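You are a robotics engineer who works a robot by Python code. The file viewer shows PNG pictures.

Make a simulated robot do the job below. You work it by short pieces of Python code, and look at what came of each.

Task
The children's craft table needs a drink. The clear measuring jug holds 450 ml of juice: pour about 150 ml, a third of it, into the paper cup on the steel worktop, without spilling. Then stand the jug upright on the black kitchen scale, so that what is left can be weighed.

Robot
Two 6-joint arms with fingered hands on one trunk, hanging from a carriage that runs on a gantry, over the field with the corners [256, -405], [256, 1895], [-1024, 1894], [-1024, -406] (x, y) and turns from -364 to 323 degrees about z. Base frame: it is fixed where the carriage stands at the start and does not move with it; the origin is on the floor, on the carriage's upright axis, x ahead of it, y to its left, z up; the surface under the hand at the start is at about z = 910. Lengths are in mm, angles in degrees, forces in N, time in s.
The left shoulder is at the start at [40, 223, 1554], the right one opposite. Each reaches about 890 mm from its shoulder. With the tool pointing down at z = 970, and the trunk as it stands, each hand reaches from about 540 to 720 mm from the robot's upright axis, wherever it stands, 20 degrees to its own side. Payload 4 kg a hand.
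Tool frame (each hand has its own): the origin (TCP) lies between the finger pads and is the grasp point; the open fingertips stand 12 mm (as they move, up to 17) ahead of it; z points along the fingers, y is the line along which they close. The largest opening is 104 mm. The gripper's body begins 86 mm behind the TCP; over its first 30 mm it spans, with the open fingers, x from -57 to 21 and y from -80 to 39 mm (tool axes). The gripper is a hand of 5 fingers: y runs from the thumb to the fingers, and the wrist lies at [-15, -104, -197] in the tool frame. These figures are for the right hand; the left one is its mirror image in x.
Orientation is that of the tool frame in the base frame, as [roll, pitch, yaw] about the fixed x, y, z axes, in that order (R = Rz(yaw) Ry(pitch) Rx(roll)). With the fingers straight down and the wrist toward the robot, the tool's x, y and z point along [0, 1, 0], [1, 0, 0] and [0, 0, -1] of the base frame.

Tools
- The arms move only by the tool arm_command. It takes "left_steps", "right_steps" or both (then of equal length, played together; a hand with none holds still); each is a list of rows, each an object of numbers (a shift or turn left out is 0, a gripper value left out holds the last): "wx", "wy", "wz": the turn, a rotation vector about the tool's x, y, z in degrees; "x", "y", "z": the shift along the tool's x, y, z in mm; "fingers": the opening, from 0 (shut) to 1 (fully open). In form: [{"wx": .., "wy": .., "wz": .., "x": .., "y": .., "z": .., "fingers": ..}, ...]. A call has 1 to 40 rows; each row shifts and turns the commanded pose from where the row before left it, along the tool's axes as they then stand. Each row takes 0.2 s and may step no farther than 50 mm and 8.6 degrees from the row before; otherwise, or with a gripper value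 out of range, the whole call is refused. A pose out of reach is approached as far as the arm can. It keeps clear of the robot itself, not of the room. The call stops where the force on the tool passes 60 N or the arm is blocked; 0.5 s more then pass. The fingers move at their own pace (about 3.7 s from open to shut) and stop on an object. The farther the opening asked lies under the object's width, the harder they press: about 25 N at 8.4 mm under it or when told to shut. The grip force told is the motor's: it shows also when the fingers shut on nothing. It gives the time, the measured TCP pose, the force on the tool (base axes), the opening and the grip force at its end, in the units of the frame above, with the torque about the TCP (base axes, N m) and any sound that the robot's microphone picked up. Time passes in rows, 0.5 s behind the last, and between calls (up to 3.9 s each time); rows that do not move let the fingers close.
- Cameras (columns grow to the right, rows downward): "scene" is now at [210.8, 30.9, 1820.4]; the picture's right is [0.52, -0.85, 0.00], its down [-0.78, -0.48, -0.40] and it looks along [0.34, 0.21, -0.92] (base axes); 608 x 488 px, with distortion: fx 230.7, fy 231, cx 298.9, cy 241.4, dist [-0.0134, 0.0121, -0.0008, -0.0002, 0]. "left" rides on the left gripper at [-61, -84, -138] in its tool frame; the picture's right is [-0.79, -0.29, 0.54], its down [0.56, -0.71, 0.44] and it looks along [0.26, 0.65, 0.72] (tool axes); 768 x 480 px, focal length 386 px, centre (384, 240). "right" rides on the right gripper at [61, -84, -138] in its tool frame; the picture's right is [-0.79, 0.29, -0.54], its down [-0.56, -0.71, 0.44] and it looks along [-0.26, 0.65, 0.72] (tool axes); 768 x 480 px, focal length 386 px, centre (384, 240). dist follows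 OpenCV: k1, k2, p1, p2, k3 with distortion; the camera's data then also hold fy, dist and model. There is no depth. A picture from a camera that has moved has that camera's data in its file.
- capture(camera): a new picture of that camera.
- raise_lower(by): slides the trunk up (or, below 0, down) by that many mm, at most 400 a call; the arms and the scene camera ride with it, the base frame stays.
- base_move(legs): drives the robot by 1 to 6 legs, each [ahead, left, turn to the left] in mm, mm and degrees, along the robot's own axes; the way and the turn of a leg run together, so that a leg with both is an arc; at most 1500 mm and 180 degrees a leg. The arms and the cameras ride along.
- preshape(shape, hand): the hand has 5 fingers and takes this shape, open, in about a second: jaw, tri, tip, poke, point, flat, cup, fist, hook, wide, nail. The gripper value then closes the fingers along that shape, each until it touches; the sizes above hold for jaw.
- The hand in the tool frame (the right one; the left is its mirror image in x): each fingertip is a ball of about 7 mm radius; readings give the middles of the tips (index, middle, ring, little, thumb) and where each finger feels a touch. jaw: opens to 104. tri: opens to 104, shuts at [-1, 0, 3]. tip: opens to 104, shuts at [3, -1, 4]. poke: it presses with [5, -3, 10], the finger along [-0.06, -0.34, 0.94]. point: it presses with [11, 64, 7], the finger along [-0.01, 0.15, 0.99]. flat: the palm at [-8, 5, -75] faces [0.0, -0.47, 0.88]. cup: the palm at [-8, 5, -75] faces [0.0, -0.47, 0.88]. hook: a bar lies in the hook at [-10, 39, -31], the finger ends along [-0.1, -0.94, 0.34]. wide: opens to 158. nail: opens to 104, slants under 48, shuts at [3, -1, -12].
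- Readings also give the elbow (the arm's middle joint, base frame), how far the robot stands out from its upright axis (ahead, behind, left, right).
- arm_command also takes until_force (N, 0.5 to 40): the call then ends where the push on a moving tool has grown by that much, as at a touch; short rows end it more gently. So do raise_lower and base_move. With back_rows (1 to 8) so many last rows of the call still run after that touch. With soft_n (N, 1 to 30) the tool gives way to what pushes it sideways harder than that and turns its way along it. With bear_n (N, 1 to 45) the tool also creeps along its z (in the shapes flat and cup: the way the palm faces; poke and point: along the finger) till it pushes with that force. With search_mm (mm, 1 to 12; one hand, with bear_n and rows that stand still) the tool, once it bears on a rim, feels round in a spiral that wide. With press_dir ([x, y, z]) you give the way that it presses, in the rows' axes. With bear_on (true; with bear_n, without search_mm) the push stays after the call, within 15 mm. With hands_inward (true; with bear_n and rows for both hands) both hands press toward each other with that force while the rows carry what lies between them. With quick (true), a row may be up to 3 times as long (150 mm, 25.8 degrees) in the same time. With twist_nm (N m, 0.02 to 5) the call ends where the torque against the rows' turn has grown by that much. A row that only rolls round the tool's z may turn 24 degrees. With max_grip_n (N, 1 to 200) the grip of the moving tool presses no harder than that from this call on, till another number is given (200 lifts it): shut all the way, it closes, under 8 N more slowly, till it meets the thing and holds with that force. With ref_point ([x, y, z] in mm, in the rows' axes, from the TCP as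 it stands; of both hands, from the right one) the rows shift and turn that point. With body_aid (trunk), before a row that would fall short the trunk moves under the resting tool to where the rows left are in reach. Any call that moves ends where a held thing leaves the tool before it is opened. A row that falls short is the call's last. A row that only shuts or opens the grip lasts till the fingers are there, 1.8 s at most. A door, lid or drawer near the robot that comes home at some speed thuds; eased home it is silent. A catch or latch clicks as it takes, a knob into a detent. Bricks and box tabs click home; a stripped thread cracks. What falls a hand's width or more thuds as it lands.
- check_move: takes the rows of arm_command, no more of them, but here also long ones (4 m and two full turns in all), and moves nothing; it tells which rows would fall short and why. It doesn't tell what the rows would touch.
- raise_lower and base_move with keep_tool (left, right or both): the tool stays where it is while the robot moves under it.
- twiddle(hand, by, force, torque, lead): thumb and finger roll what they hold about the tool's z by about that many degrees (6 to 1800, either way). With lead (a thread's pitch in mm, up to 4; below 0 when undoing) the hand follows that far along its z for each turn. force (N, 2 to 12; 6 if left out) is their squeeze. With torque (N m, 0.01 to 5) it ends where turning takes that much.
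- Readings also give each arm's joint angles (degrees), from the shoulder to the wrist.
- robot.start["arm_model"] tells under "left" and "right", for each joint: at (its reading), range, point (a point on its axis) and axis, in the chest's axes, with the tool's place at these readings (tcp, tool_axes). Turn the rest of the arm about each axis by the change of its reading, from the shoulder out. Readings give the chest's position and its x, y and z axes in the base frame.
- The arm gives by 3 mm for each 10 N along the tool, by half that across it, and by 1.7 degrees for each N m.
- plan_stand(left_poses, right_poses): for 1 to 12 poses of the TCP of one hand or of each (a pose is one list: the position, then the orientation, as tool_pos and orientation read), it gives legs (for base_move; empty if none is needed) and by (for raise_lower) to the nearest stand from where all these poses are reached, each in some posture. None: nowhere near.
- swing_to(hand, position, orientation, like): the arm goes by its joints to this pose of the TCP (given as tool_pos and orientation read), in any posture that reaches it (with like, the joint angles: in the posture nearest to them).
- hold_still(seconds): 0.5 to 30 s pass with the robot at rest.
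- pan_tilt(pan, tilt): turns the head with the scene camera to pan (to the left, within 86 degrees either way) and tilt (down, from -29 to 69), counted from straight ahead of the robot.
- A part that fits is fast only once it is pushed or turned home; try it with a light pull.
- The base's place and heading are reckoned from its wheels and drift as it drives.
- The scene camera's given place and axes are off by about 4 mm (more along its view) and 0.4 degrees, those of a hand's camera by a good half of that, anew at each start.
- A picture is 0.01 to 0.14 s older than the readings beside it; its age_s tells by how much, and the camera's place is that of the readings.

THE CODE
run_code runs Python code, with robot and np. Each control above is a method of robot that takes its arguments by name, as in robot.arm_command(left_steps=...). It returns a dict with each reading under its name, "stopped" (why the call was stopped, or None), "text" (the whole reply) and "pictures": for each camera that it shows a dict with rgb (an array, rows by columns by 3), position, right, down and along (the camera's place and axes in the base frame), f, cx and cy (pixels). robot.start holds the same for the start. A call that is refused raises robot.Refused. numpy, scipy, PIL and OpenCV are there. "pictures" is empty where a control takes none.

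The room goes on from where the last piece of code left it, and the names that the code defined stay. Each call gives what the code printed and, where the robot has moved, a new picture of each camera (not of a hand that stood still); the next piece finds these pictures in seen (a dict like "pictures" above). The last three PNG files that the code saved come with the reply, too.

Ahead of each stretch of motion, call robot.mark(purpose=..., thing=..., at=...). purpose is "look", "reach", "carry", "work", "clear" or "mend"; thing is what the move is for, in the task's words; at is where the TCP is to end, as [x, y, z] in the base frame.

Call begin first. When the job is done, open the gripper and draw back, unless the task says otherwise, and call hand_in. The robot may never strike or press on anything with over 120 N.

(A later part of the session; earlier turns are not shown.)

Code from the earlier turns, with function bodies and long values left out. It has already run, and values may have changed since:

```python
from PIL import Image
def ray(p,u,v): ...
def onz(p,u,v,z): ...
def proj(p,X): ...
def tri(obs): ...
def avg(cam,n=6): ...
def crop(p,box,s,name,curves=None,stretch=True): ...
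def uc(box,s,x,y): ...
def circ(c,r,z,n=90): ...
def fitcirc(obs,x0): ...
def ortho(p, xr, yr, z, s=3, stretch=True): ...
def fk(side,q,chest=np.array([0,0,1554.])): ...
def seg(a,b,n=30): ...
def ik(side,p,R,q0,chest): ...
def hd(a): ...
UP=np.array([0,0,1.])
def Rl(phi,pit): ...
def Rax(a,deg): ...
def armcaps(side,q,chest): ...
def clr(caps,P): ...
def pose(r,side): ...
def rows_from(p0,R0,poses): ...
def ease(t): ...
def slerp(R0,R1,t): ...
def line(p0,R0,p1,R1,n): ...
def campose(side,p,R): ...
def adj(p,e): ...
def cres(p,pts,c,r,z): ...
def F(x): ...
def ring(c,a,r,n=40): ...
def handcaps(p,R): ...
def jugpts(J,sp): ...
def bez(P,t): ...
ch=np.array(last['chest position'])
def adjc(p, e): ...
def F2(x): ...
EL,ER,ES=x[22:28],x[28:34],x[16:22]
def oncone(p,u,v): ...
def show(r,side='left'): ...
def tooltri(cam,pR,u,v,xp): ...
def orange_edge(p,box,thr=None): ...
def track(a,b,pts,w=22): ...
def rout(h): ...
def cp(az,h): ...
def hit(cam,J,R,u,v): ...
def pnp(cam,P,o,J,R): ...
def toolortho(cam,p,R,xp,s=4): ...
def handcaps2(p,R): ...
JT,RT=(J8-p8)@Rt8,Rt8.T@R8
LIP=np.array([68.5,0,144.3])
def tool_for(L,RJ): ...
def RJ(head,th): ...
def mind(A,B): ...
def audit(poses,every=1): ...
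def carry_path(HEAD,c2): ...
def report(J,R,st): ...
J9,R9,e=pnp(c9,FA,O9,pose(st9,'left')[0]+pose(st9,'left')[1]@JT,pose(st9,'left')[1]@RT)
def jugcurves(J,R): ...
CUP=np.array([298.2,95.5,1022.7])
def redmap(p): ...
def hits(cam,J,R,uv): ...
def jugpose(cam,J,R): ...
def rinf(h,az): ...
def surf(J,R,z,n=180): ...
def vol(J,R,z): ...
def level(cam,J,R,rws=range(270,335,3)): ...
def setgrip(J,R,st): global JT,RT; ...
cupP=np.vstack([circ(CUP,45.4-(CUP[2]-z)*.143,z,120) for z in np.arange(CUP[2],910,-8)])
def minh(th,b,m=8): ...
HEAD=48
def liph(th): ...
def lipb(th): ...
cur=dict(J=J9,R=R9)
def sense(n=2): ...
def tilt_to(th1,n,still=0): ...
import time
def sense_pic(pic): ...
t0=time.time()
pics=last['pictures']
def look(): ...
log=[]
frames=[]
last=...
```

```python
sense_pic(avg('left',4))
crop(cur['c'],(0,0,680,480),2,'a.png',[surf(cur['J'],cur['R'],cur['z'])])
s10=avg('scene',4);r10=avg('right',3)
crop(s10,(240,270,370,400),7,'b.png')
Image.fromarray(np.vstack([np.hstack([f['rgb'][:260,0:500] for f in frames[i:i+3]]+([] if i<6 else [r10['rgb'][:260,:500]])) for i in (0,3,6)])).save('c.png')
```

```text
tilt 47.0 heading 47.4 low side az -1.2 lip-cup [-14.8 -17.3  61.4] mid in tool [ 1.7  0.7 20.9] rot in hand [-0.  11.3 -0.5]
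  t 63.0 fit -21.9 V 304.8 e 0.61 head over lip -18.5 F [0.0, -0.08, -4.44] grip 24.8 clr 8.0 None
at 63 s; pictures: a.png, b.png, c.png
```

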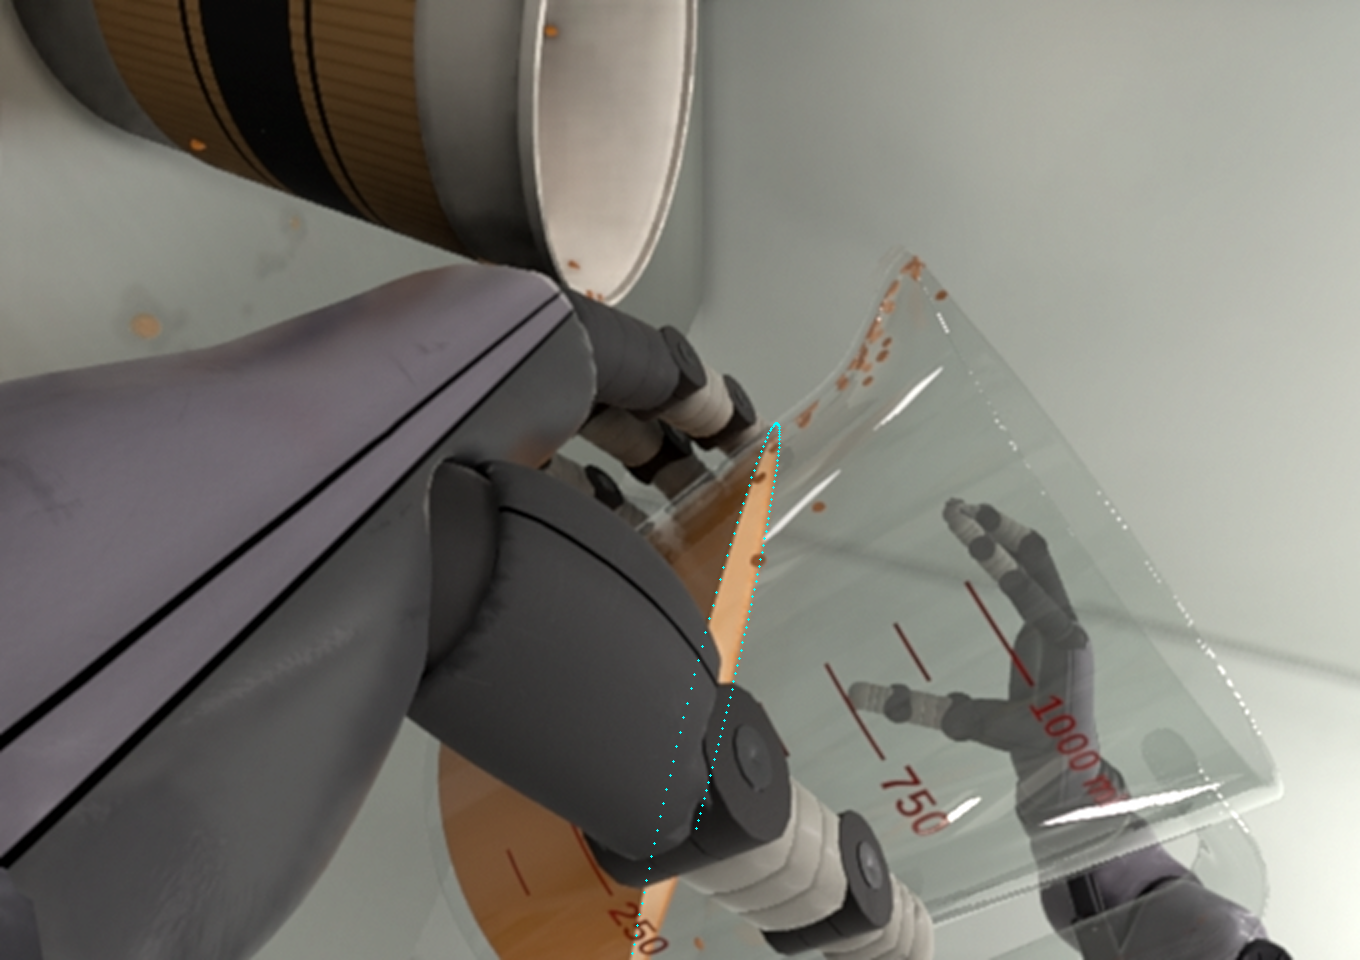

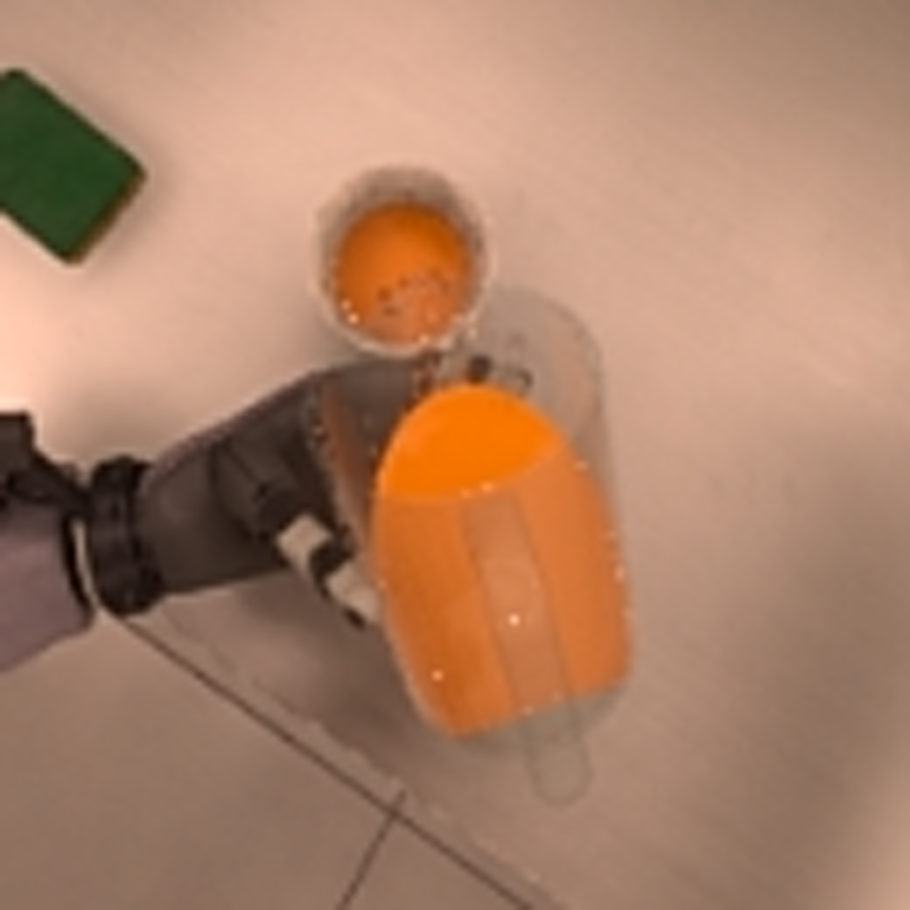

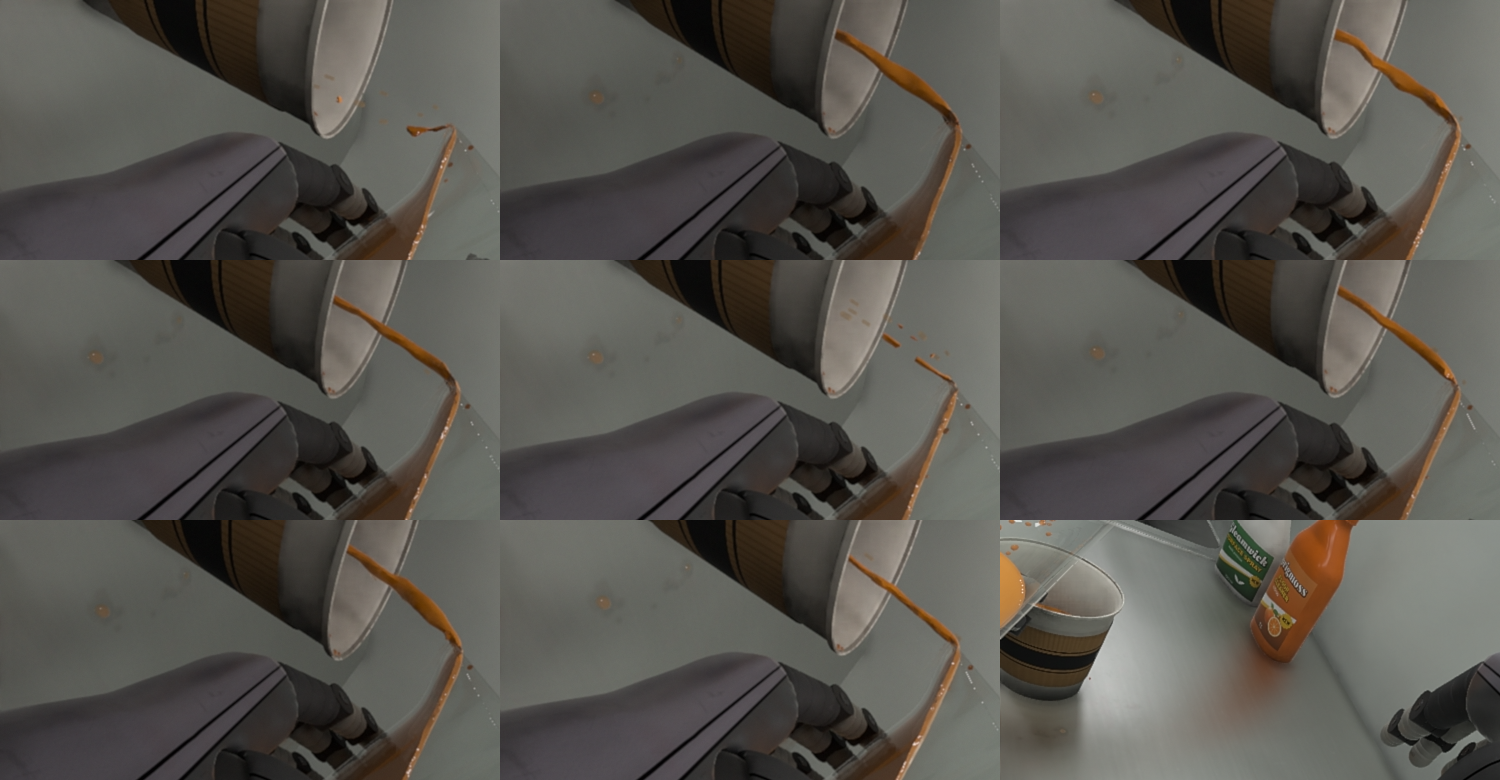

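```python
rc=adjc(r10,ER)
def cupr(z): return 29.0+(z-910.5)*(43.2-29.0)/112
def cupV(z,z0=915): zz=np.linspace(z0,z,200);return np.trapezoid(np.pi*cupr(zz)**2,zz)/1000 if hasattr(np,'trapezoid') else np.trapz(np.pi*cupr(zz)**2,zz)/1000
crop(rc,(0,50,110,120),10,'a.png',[circ(CUP,cupr(z),z,120) for z in (950,960,970)])
print([(z,round(cupV(z))) for z in (950,955,960,965,970)])
sA=adj(s10,ES)
crop(sA,(85,105,265,215),7,'b.png')
B=onz(sA,228,180,912);print('tap base',B)
for uv in [(183,181),(172,160),(174,140),(190,126),(205,130)]:
    d=ray(sA,*uv);print(uv,(sA['position']+d*(B[1]-sA['position'][1])/d[1]).round())
for q in [(505,520),(680,622),(900,415),(730,327)]: print(onz(sA,*uc((40,90),7,*q),930).round())
for uv in [(258,180),(214,228)]: print(onz(sA,*uv,1150).round(),onz(sA,*uv,750).round())
```

```text
[(950, 111), (955, 130), (960, 149), (965, 169), (970, 190)]
tap base [638.565766   690.92293391 912.        ]
(183, 181) [ 455.  691. 1104.]
(172, 160) [ 467.  691. 1202.]
(174, 140) [ 512.  691. 1251.]
(190, 126) [ 588.  691. 1250.]
(205, 130) [ 635.  691. 1199.]
[ 413. 1223.  930.]
[ 414. 1053.  930.]
[ 627. 1057.  930.]
[ 625. 1226.  930.]
[ 579.  425. 1150.] [804. 665. 750.]
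[ 352.  436. 1150.] [439. 683. 750.]
at 63 s; pictures: a.png, b.png
```

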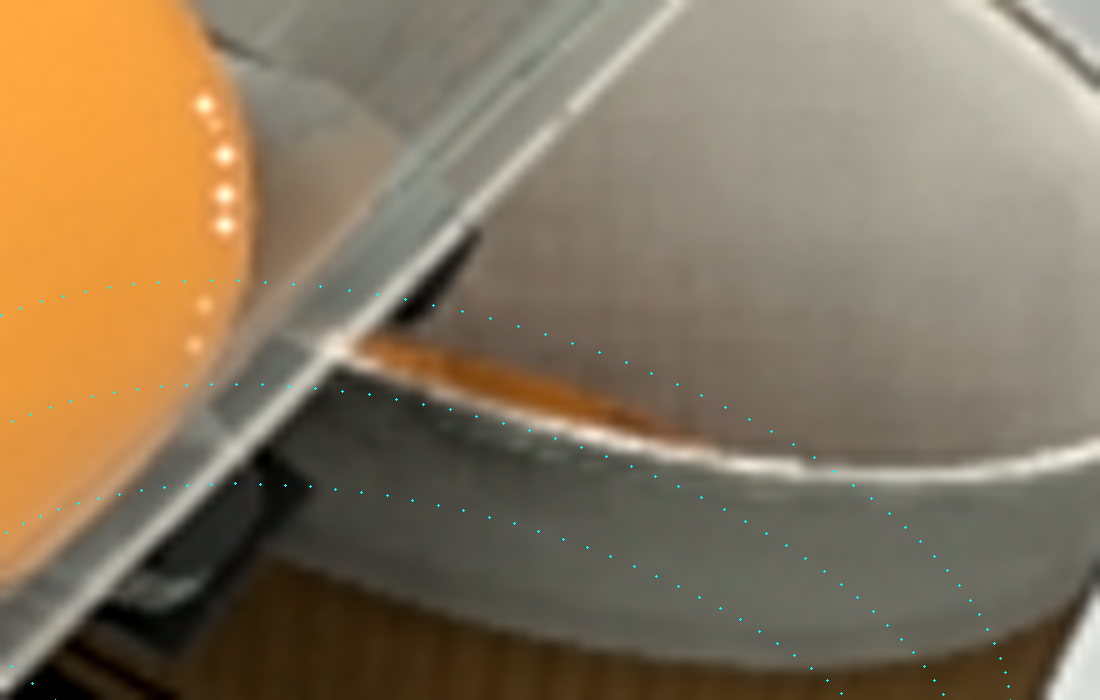

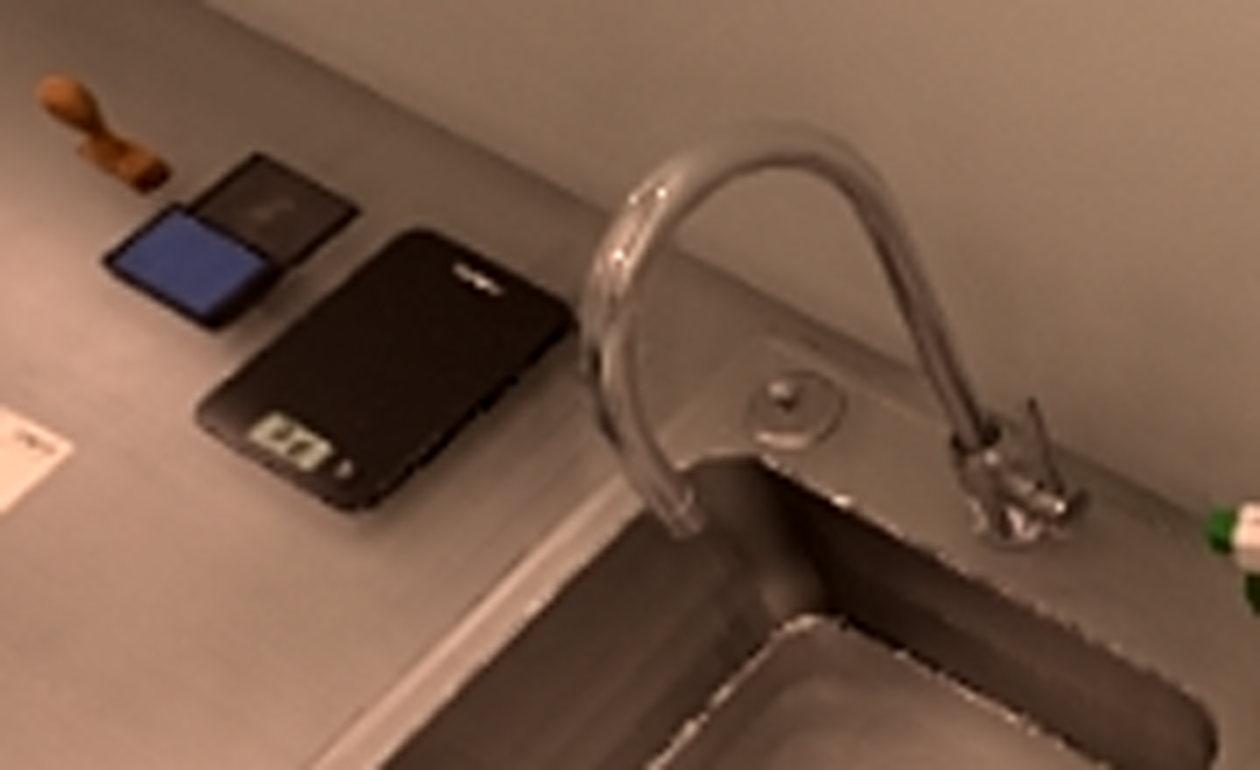

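```python
setgrip(cur['J'],cur['R'],last)
L0=cur['J']+cur['R']@LIP;L1=CUP-25*hd(HEAD)+188*UP;n=14
poses=[]
for t in np.arange(1,n+1)/n:
    s=ease(t);poses.append(tool_for(L0+(L1-L0)*s,slerp(cur['R'],RJ(54,0),s**1.4)))
audit(poses,2)
rows=rows_from(*pose(last,'left'),poses);c=robot.check_move(left_steps=rows)['text'];print(c)
for H in (70,80,90):
    P=tool_for(np.array([610,80,932])+RJ(H,0)@LIP,RJ(H,0));q,e=ik('left',*P,[10,0,0,60,110,-30,-30],ch);print(H,P[0].round(),q.round(),e)
assert 'every row' in c and min(clr(handcaps2(*P),cupP).min() for P in poses)>=8
robot.mark(purpose='carry',thing='clear measuring jug, to the black kitchen scale',at=[520,1158,1010])
last=robot.arm_command(left_steps=rows);look();show(last)
crop(avg('right',3),(0,0,240,280),4,'c.png');crop(avg('scene',3),(240,270,370,400),7,'b.png')
```

```text
[ 216.   24. 1080.] [-34.   0.   0.  90. 125. -62.   1.] 0.0 tilt 47.0 cup 67.0 9.0 45 bot 333.0
[ 216.   24. 1089.] [-35.   0.   0.  93. 124. -61.   1.] 0.0 tilt 45.0 cup 67.0 18.0 52 bot 332.0
[ 217.   24. 1103.] [-37.   1.   0.  98. 122. -59.  -1.] 0.0 tilt 39.0 cup 68.0 25.0 60 bot 327.0
[ 220.   26. 1116.] [-39.   1.   0. 104. 119. -56.  -6.] 0.0 tilt 29.0 cup 70.0 17.0 60 bot 320.0
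[ 226.   31. 1127.] [-40.   3.   0. 110. 116. -52. -11.] 0.0 tilt 18.0 cup 76.0 19.0 46 bot 311.0
[ 233.   37. 1137.] [-41.   4.   0. 115. 113. -49. -16.] 0.0 tilt 8.0 cup 85.0 35.0 37 bot 305.0
[ 237.   42. 1143.] [-42.   5.   0. 118. 112. -47. -20.] 0.0 tilt 1.0 cup 92.0 48.0 42 bot 295.0
[ 238.   42. 1144.] [-42.   5.   0. 118. 111. -47. -20.] 0.0 tilt 0.0 cup 93.0 50.0 44 bot 293.0
every row is in reach
left fingertips at the last pose, as now bent (base frame): [[294.0, 47.0, 1156.0], [294.0, 44.0, 1135.0], [292.0, 45.0, 1114.0], [286.0, 60.0, 1091.0], [181.0, 33.0, 1144.0]]
70 [ 601.   99. 1010.] [ 29.   5.   0.  19. 138. -52. -55.] 19.204189072001803
80 [ 598.   97. 1010.] [ 28.   3.   0.  16. 152. -51. -67.] 10.920439149920556
90 [ 595.   95. 1010.] [ 24.   1.   0.  19. 164. -50. -77.] 7.982002536916131
tilt 1.0 heading -92.5 low side az -145.7 lip-cup [-20.2 -22.5 189.6] mid in tool [ 1.4 -3.  23. ] rot in hand [ 1.  12.2 -0.7]
  t 66.5 fit -25.9 V nan e nan head over lip -1212.3 F None grip 24.5 clr 51.0 None
stopped None
clock: 66.5
left_tool_pos: [237.4, 42.6, 1144.3]
left_orientation: [14.2, 86.8, -69.4]
left_ft_force: [1.0, -0.5, -5.1]
left_moment: [0.12, 0.01, -0.03]
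left_grip_width: 98.7
left_grip_force: 24.5
left_shape: wide
left_fingertips: [[-10.5, 55.8, 3.2], [9.8, 54.1, 4.9], [30.1, 52.1, 1.4], [52.9, 49.1, -15.2], [-0.6, -58.9, 2.1]]
left_touch: [[-10.8, 51.9, 2.5], [10.7, 50.0, 5.5], [30.2, 48.5, 2.2], -, [-0.5, -54.6, 2.5]]
left_joint angles: [-41.8, 5.4, 0.0, 118.2, 111.7, -46.7, -20.8]
left_elbow: [-166.9, 254.2, 1278.7]
left joints allow a turn about the tool's z of: [140.0, -140.0]
robot x, y, heading: [-0.6, -0.8, 0.1]
chest position: [-0.1, -0.5, 1554.1]
at 66 s; pictures: scene, left, c.png, b.png
```

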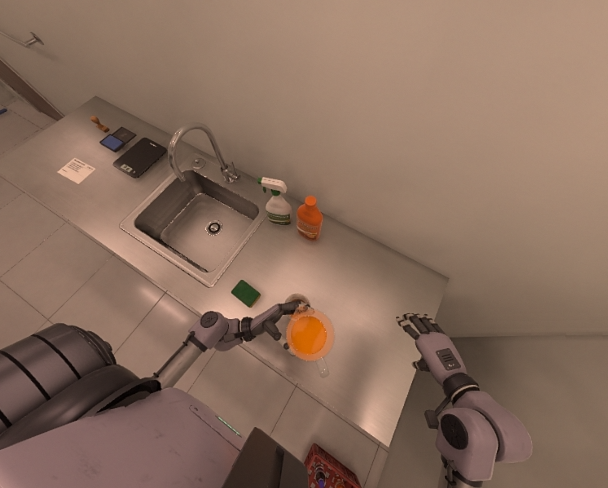

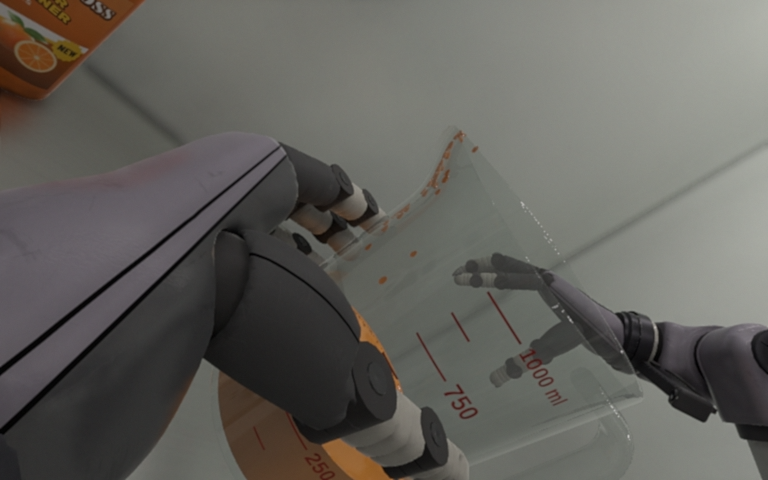

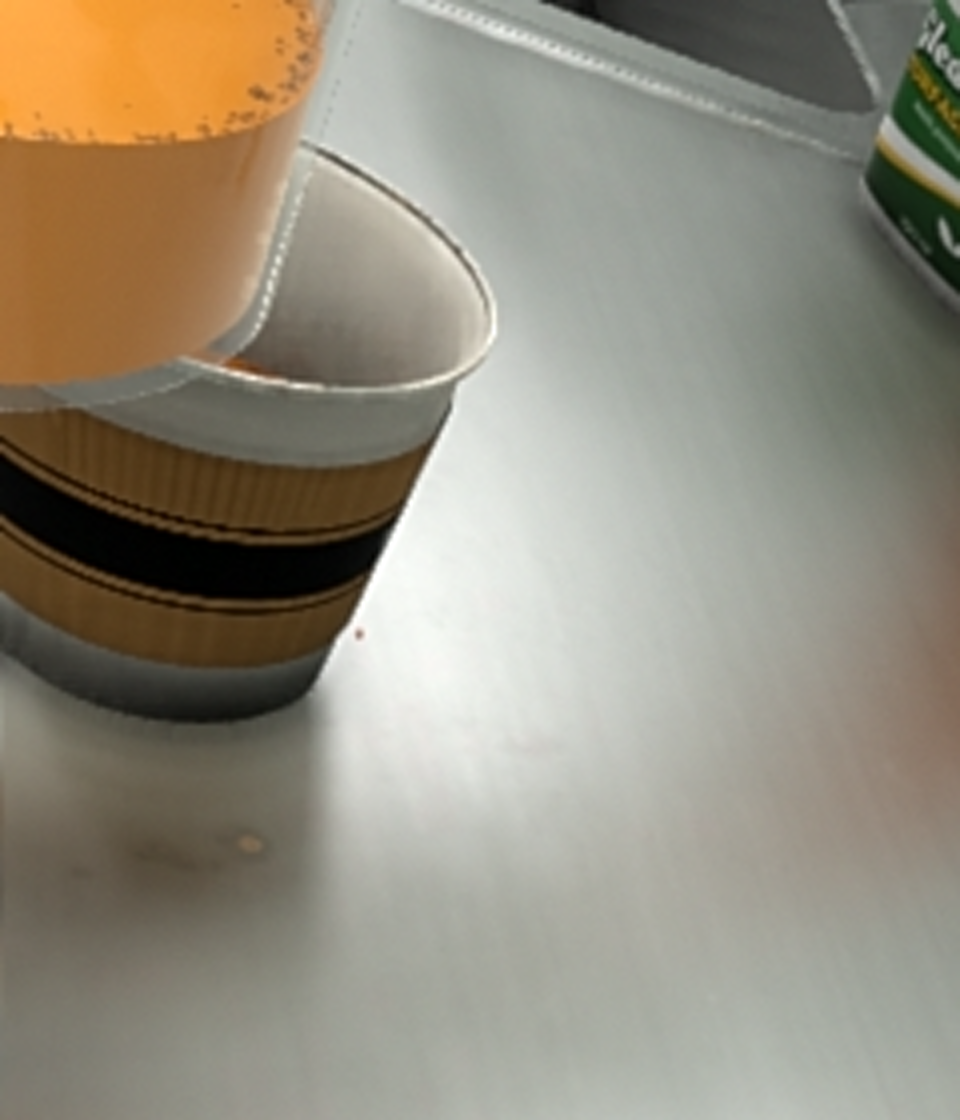

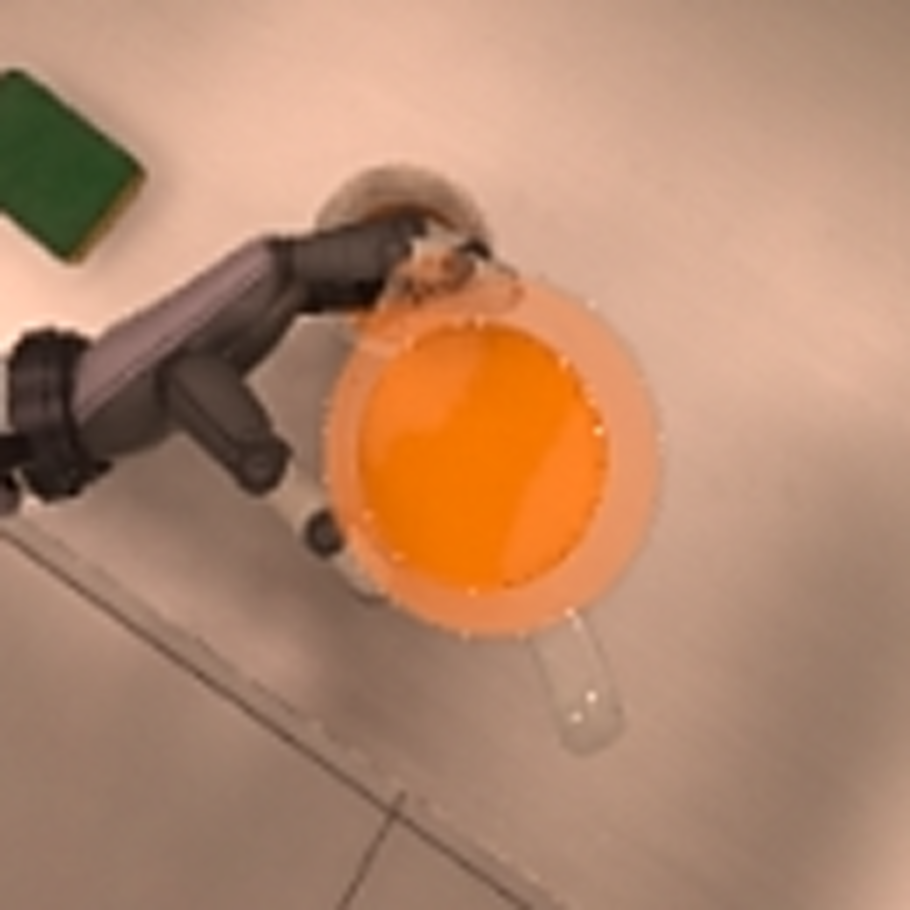

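```python
setgrip(cur['J'],cur['R'],last)
robot.mark(purpose='carry',thing='clear measuring jug, to the black kitchen scale',at=[520,1158,1010])
last=robot.base_move(legs=[[-70,920,0],[78,175,0]]);print(last['text']);look()
s11=avg('scene');l11=avg('left');r11=avg('right');st11=last
crop(s11,(280,200,400,320),8,'a.png');crop(r11,(200,80,460,320),4,'b.png')
```

```text
clock: 73.2
left_tool_pos: [246.3, 1166.7, 1143.0]
left_orientation: [14.5, 87.0, -68.9]
left_ft_force: [0.1, -0.5, -4.0]
left_moment: [0.12, -0.02, -0.01]
left_grip_width: 99.5
left_grip_force: 24.9
left_shape: wide
left_fingertips: [[-10.5, 55.8, 3.2], [9.8, 54.1, 4.9], [31.8, 52.3, 1.5], [52.9, 49.1, -15.2], [-0.2, -59.4, 2.1]]
left_touch: [[-10.9, 51.1, 2.7], [9.4, 49.3, 6.1], [30.8, 47.6, 1.6], -, [-0.1, -54.4, 2.3]]
left_joint angles: [-41.8, 5.4, 0.0, 118.2, 111.7, -46.7, -20.8]
left_elbow: [-154.1, 1376.2, 1277.1]
right_tool_pos: [371.2, 909.7, 1142.0]
right_orientation: [166.1, -0.1, 134.2]
right_ft_force: [0.1, 0.2, -0.1]
right_moment: [0.02, 0.02, -0.03]
right_grip_width: 103.7
right_grip_force: 0.1
right_shape: jaw
right_fingertips: [[10.3, 58.3, 3.1], [-10.7, 58.6, 4.7], [-31.2, 59.0, 0.6], [-55.0, 55.1, -18.0], [0.5, -58.9, 1.6]]
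right_joint angles: [-21.7, 22.1, 0.0, 135.9, 45.0, -65.3, -27.9]
right_elbow: [-39.7, 770.8, 1248.0]
trunk travel left (down, up): [-727.0, 73.0]
robot x, y, heading: [8.3, 1122.8, -0.1]
stands out: [444.0, 232.0, 307.0, 420.0]
chest position: [10.1, 1124.4, 1554.1]
chest axes: [[1.0, 0.0038, -0.0001], [-0.0038, 1.0, 0.0], [0.0001, 0.0, 1.0]]
head pan, tilt: [31.3, 66.3]
tilt 1.6 heading -104.0 low side az -156.7 lip-cup [ -10.3 1101.6  190. ] mid in tool [ 0.4 -2.  22.2] rot in hand [ 1.6 12.6 -0.2]
  t 73.2 fit -26.7 V nan e nan head over lip -1212.7 F None grip 24.9 clr 1018.0 None
at 73 s; pictures: scene, right, left, a.png, b.png
```

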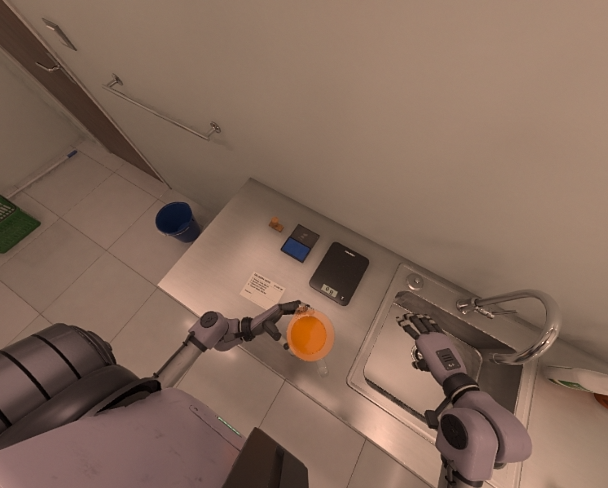

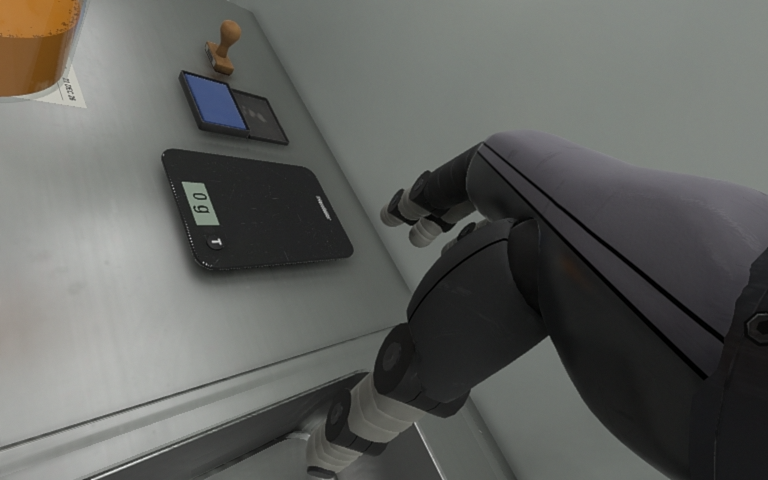

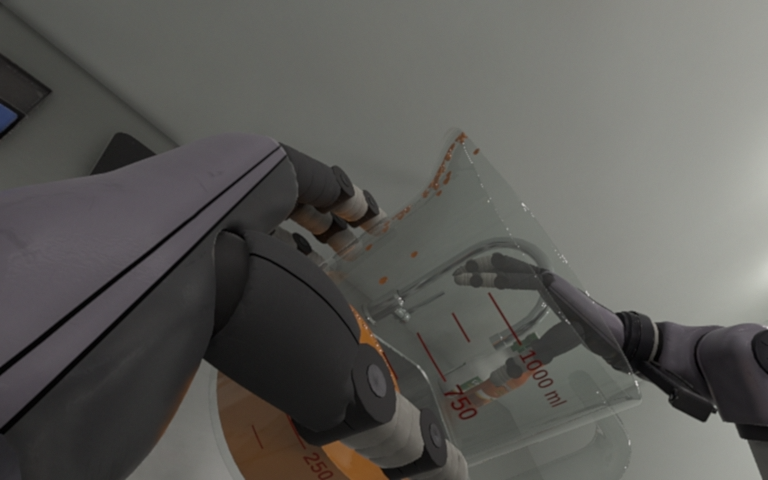

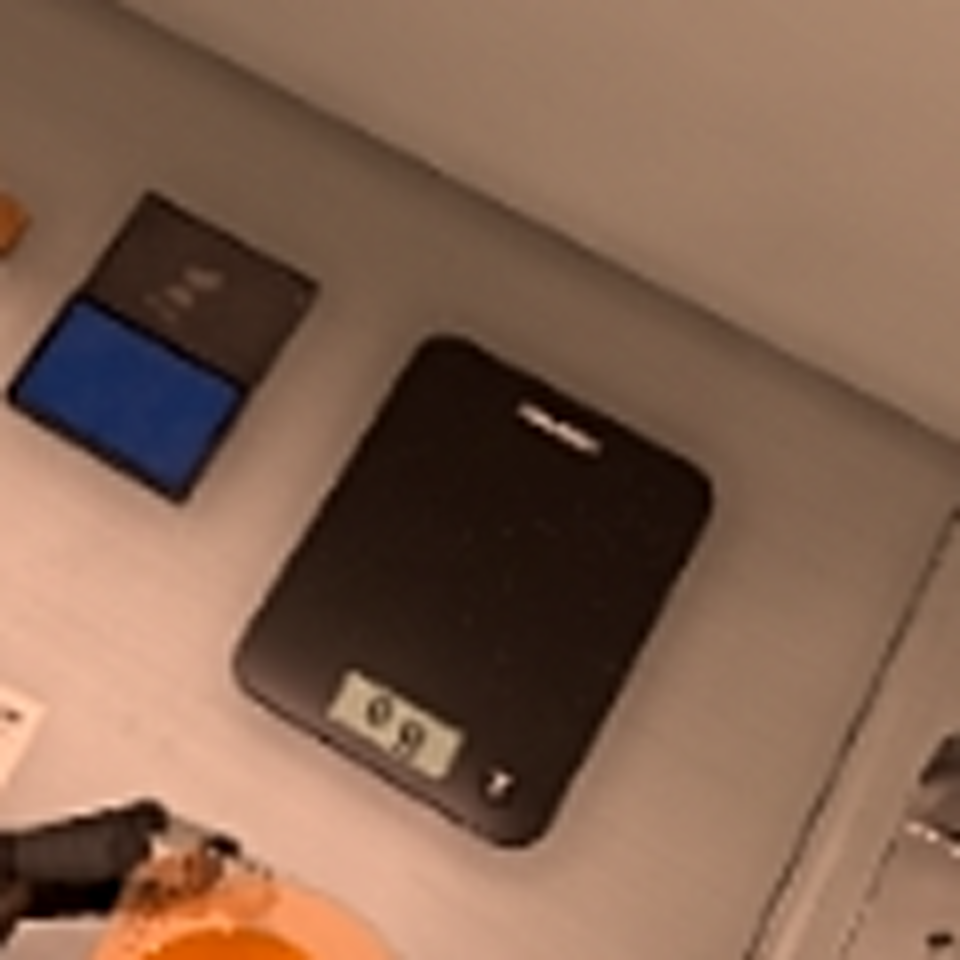

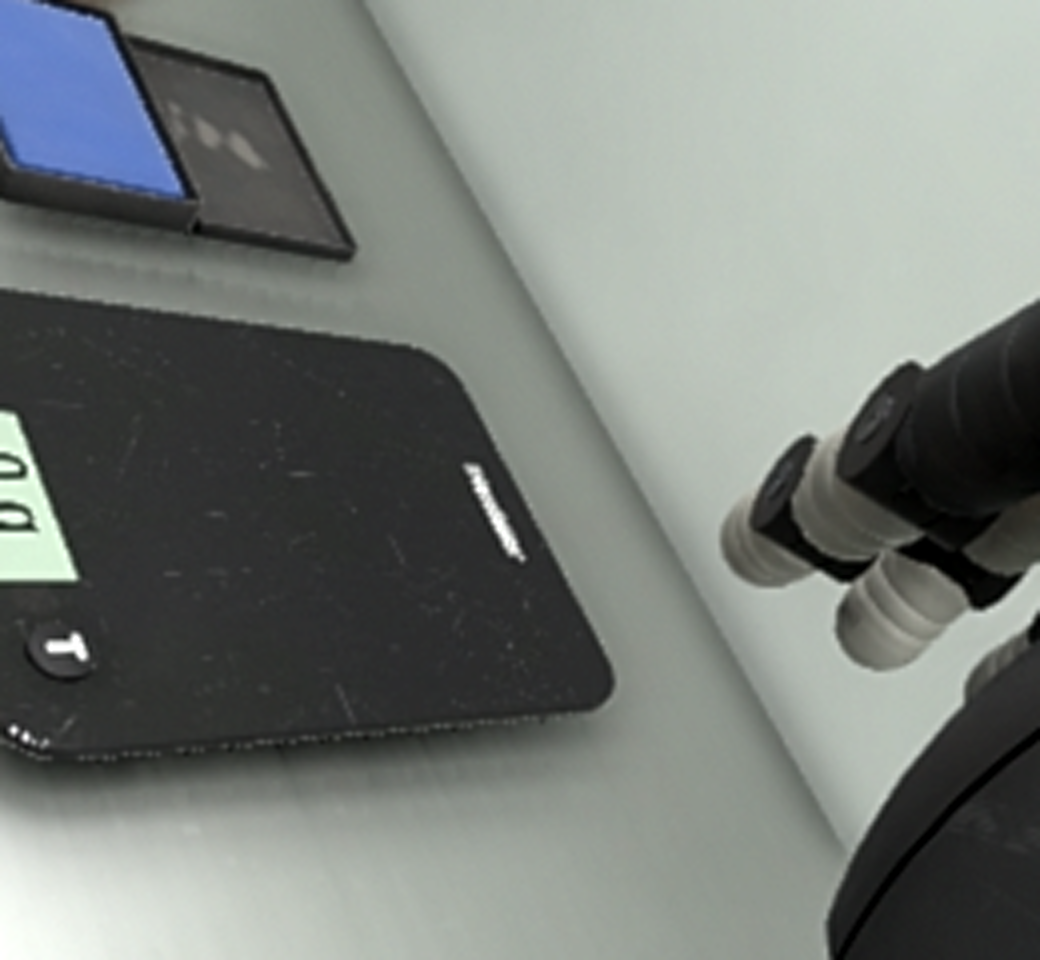

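```python
sC=adj(s11,ES);rC=adjc(r11,ER);lC=adjc(l11,EL)
A=lambda *q:(sC,*uc((280,200),8,*q));Bq=lambda *q:(rC,*uc((200,80),4,*q))
for n,o in [('T',[A(499,783),Bq(66,648)]),('logo',[A(557,428),Bq(494,512)]),('disp',[A(464,735),Bq(79,581)]),('disp2',[A(352,670),Bq(14,412)]),('ink',[A(320,287),Bq(355,248),(lC,51,92)]),('inkRL',[Bq(355,248),(lC,51,92)])]:
    X,e=tri(o);print(n,X.round(1),e)
Image.fromarray(np.hstack([ortho(rC,(380,680),(1020,1320),932,2),ortho(sC,(380,680),(1020,1320),932,2)])).save('a.png')
```

```text
T [ 432.2 1100.2  930.4] [array([ 0.1, -0.1]), array([-0.4, -0. ])]
logo [ 606.5 1156.3  927.3] [array([ 0.1, -0.1]), array([-0.3, -0.1])]
disp [ 444.2 1124.5  927.4] [array([ 0.1, -0.1]), array([-0.3, -0. ])]
disp2 [ 443.4 1185.   928.3] [array([ 0.1, -0.1]), array([-0.2, -0. ])]
ink [ 614.6 1298.8  919.8] [array([-0. ,  0.2]), array([ 0.6, -0. ]), array([-0.7, -0.3])]
inkRL [ 613.2 1298.2  920.4] [array([ 0.2, -0.1]), array([-0.2,  0.3])]
at 73 s; pictures: a.png
```

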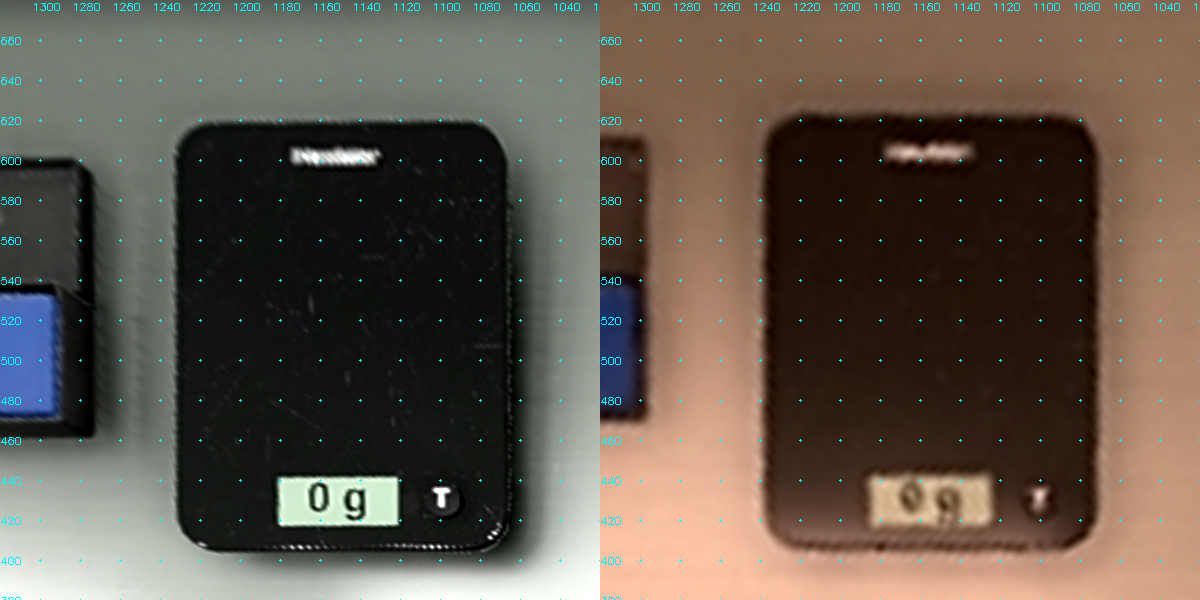

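```python
setgrip(cur['J'],cur['R'],last)
SC=np.array([528,1155,928.]);HS=66
def tool_base(J,R): return tool_for(J+R@LIP,R)
J0=cur['J'];J1=SC+14*UP;n=18
poses=[tool_base(bez([J0,J0+[90,0,0],J1+[-30,0,75],J1],ease(t)),slerp(cur['R'],RJ(HS,0),ease(t))) for t in np.arange(1,n+1)/n]
ch=np.array(last['chest position']);q=last['left_joint angles']
for P in poses[2::3]+[tool_base(SC-4*UP,RJ(HS,0))]:
    q,e=ik('left',*P,q,ch);c,u=armcaps('left',q,ch);h=handcaps2(*P)
    print(P[0].round(),q.round(),round(e,1),'lowest arm',round(min(min(a[2],b[2])-r for a,b,r in c)),'hand',round(min(min(a[2],b[2])-r for a,b,r in h)),u.round(2),c[0][1].round())
print(robot.check_move(left_steps=rows_from(*pose(last,'left'),poses+[tool_base(SC-4*UP,RJ(HS,0))]))['text'])
```

```text
[ 267. 1167. 1142.] [-39.   4.   0. 117. 110. -46. -19.] 0.0 lowest arm 1060 hand 1071 [-0.21 -0.28 -0.94] [ 134. 1342. 1097.]
[ 326. 1169. 1133.] [-31.   2.   0. 112. 106. -44. -15.] 0.0 lowest arm 1050 hand 1062 [-0.16 -0.24 -0.96] [ 186. 1339. 1087.]
[ 407. 1172. 1109.] [-18.   1.   0.  99. 107. -41. -16.] 0.0 lowest arm 1024 hand 1037 [-0.15 -0.27 -0.95] [ 257. 1333. 1061.]
[ 477. 1175. 1071.] [ -5.   2.   0.  80. 116. -41. -27.] 0.0 lowest arm 987 hand 998 [-0.24 -0.42 -0.87] [ 317. 1325. 1024.]
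[ 514. 1176. 1034.] [  5.   2.   0.  58. 128. -45. -41.] 0.0 lowest arm 953 hand 961 [-0.35 -0.6  -0.72] [ 345. 1316.  990.]
[ 522. 1177. 1018.] [ 10.   2.   0.  47. 134. -49. -49.] 0.0 lowest arm 938 hand 945 [-0.39 -0.67 -0.63] [ 350. 1311.  975.]
[ 522. 1177. 1000.] [ 17.   2.   0.  29. 139. -57. -57.] 0.0 lowest arm 922 hand 927 [-0.44 -0.74 -0.5 ] [ 349. 1310.  959.]
every row is in reach
left fingertips at the last pose, as now bent (base frame): [[575.0, 1194.0, 1013.0], [575.0, 1189.0, 992.0], [572.0, 1191.0, 971.0], [565.0, 1203.0, 948.0], [467.0, 1155.0, 1002.0]]
at 73 s; pictures: scene
```

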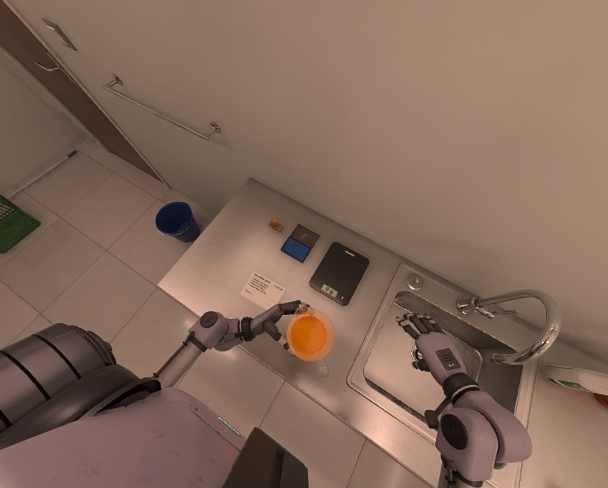

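```python
SC=np.array([522,1155,928.]);J1=SC+11*UP
poses=[tool_base(bez([J0,J0+[90,0,0],J1+[-30,0,75],J1],ease(t)),slerp(cur['R'],RJ(HS,0),ease(t))) for t in np.arange(1,n+1)/n]
robot.mark(purpose='carry',thing='clear measuring jug, onto the black kitchen scale',at=tool_base(SC,RJ(HS,0))[0].round(1).tolist())
last=robot.arm_command(left_steps=rows_from(*pose(last,'left'),poses));look();show(last);print(cur['J'])
r12=adjc(avg('right',3),ER)
crop(r12,(0,0,420,300),3,'a.png',jugcurves(cur['J'],cur['R'])[:2])
```

```text
tilt 0.5 heading -11.5 low side az -77.3 lip-cup [ 252.4 1122.6   60.4] mid in tool [ 2.5 -2.9 22.4] rot in hand [ 1.8 12.9 -0.3]
  t 77.3 fit -25.4 V nan e nan head over lip -1083.1 F None grip 24.8 clr 1016.0 None
stopped None
clock: 77.3
left_tool_pos: [517.1, 1177.9, 1016.6]
left_orientation: [-1.8, 85.5, -71.8]
left_ft_force: [0.4, 0.4, -4.5]
left_moment: [0.09, 0.03, 0.01]
left_grip_width: 98.7
left_grip_force: 24.8
left_shape: wide
left_fingertips: [[-10.5, 55.8, 3.2], [9.8, 54.1, 4.9], [31.8, 52.3, 1.5], [52.9, 49.1, -15.2], [-0.2, -59.4, 2.1]]
left_touch: [[-10.0, 51.2, 3.1], [10.4, 50.2, 6.1], [30.1, 47.7, 2.1], -, [-1.1, -54.2, 2.6]]
left_joint angles: [9.6, 2.0, 0.0, 47.1, 133.6, -49.4, -48.2]
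left_elbow: [137.4, 1357.8, 1219.8]
left joints allow a turn about the tool's z of: [0.0, -10.0]
robot x, y, heading: [8.3, 1122.9, -0.1]
chest position: [10.1, 1124.5, 1554.1]
[ 521.39405444 1155.83438343  938.90984372]
at 77 s; pictures: scene, left, a.png
```

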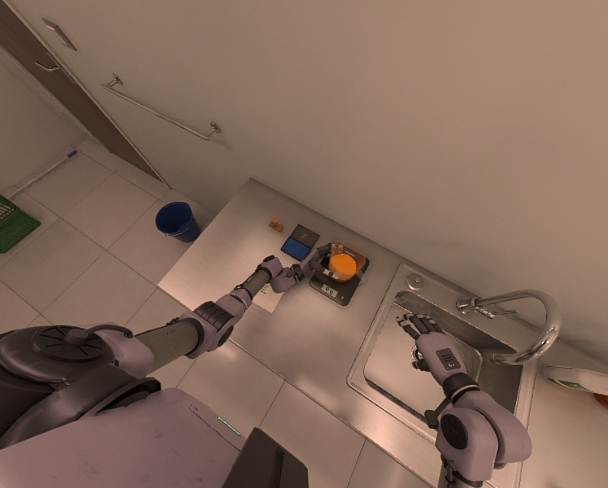

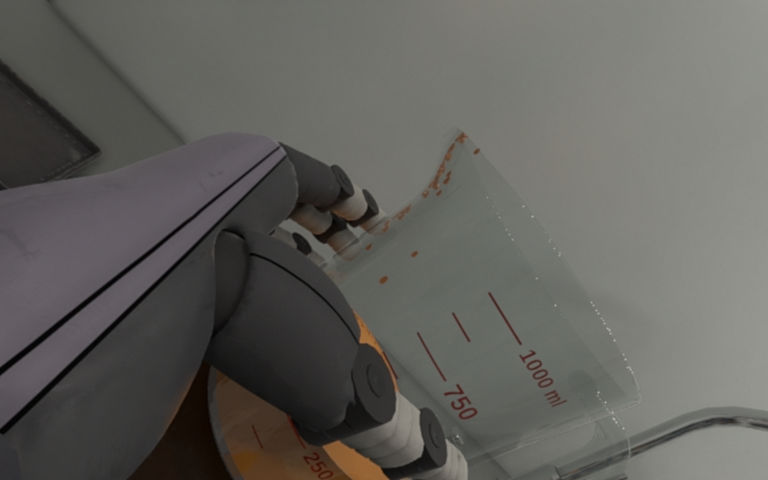

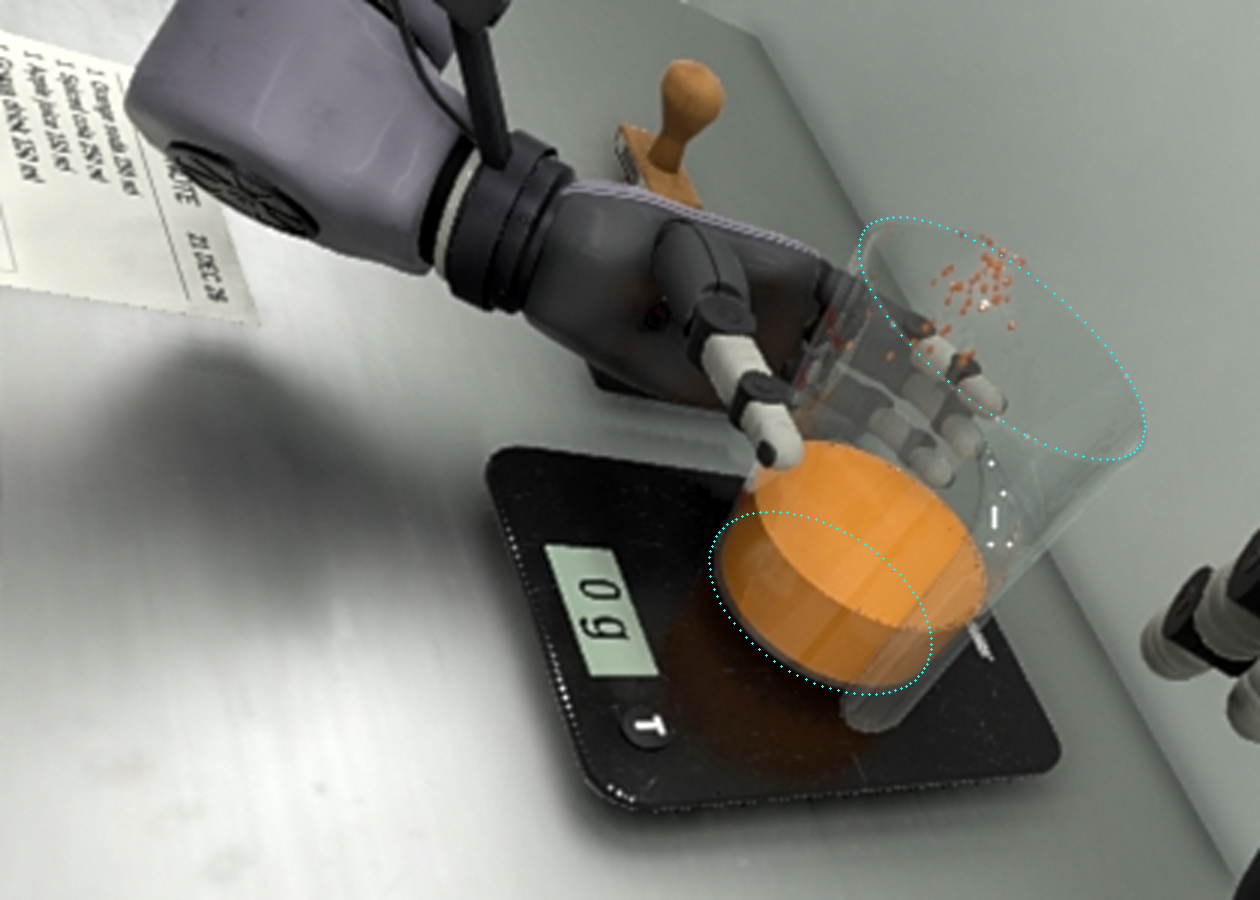

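```python
p0,R0=pose(last,'left')
zs=np.cumsum([2,3,2.5,2,1.5,1.2,1.2,1.2,1.2,1.2])
last=robot.arm_command(left_steps=rows_from(p0,R0,[(p0-z*UP,R0) for z in zs]),until_force=3.2);show(last);look();print(cur['J'])
r12=adjc(avg('right',3),ER)
crop(r12,(0,0,420,300),3,'a.png')
```

```text
stopped stopped in row 8 (left hand): the force on the tool changed by as much as was asked; the commanded pose now lies on the row's line, as far along as the tool got
clock: 79.4
left_tool_pos: [516.8, 1177.3, 1003.8]
left_orientation: [-0.5, 85.6, -70.6]
left_ft_force: [-0.3, 0.4, -3.8]
left_moment: [0.14, -0.03, 0.01]
left_grip_width: 97.7
left_grip_force: 25.4
left_shape: wide
left_fingertips: [[-11.2, 56.1, 1.7], [9.5, 53.8, 3.4], [30.4, 52.2, 0.8], [52.9, 49.1, -15.2], [-0.7, -58.6, 2.1]]
left_touch: [[-11.3, 51.3, 2.5], [10.7, 50.7, 5.2], [29.9, 47.6, 1.7], -, [-1.0, -54.6, 1.8]]
left_joint angles: [12.9, 2.0, 0.0, 38.9, 136.3, -53.0, -52.7]
left_elbow: [156.3, 1360.1, 1224.7]
left joints allow a turn about the tool's z of: [0.0, -10.0]
robot x, y, heading: [8.3, 1122.9, -0.1]
chest position: [10.1, 1124.5, 1554.0]
stopped in row 8 (left hand): the force on the tool changed by as much as was asked; the commanded pose now lies on the row's line, as far along as the tool got
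tilt 0.5 heading 36.8 low side az -29.3 lip-cup [ 251.5 1122.8   50.4] mid in tool [-0.7 -3.1 22.3] rot in hand [ 1.5 12.5 -0.4]
  t 79.4 fit -24.4 V nan e nan head over lip -1073.1 F None grip 25.4 clr 1015.0 stopped in row 8 (left hand): the force on the tool changed by as much as was asked; the commanded pose now lies on the row's line, as far along as the tool got
[ 520.93193872 1154.99705754  929.26105469]
at 79 s; pictures: scene, left, a.png
```

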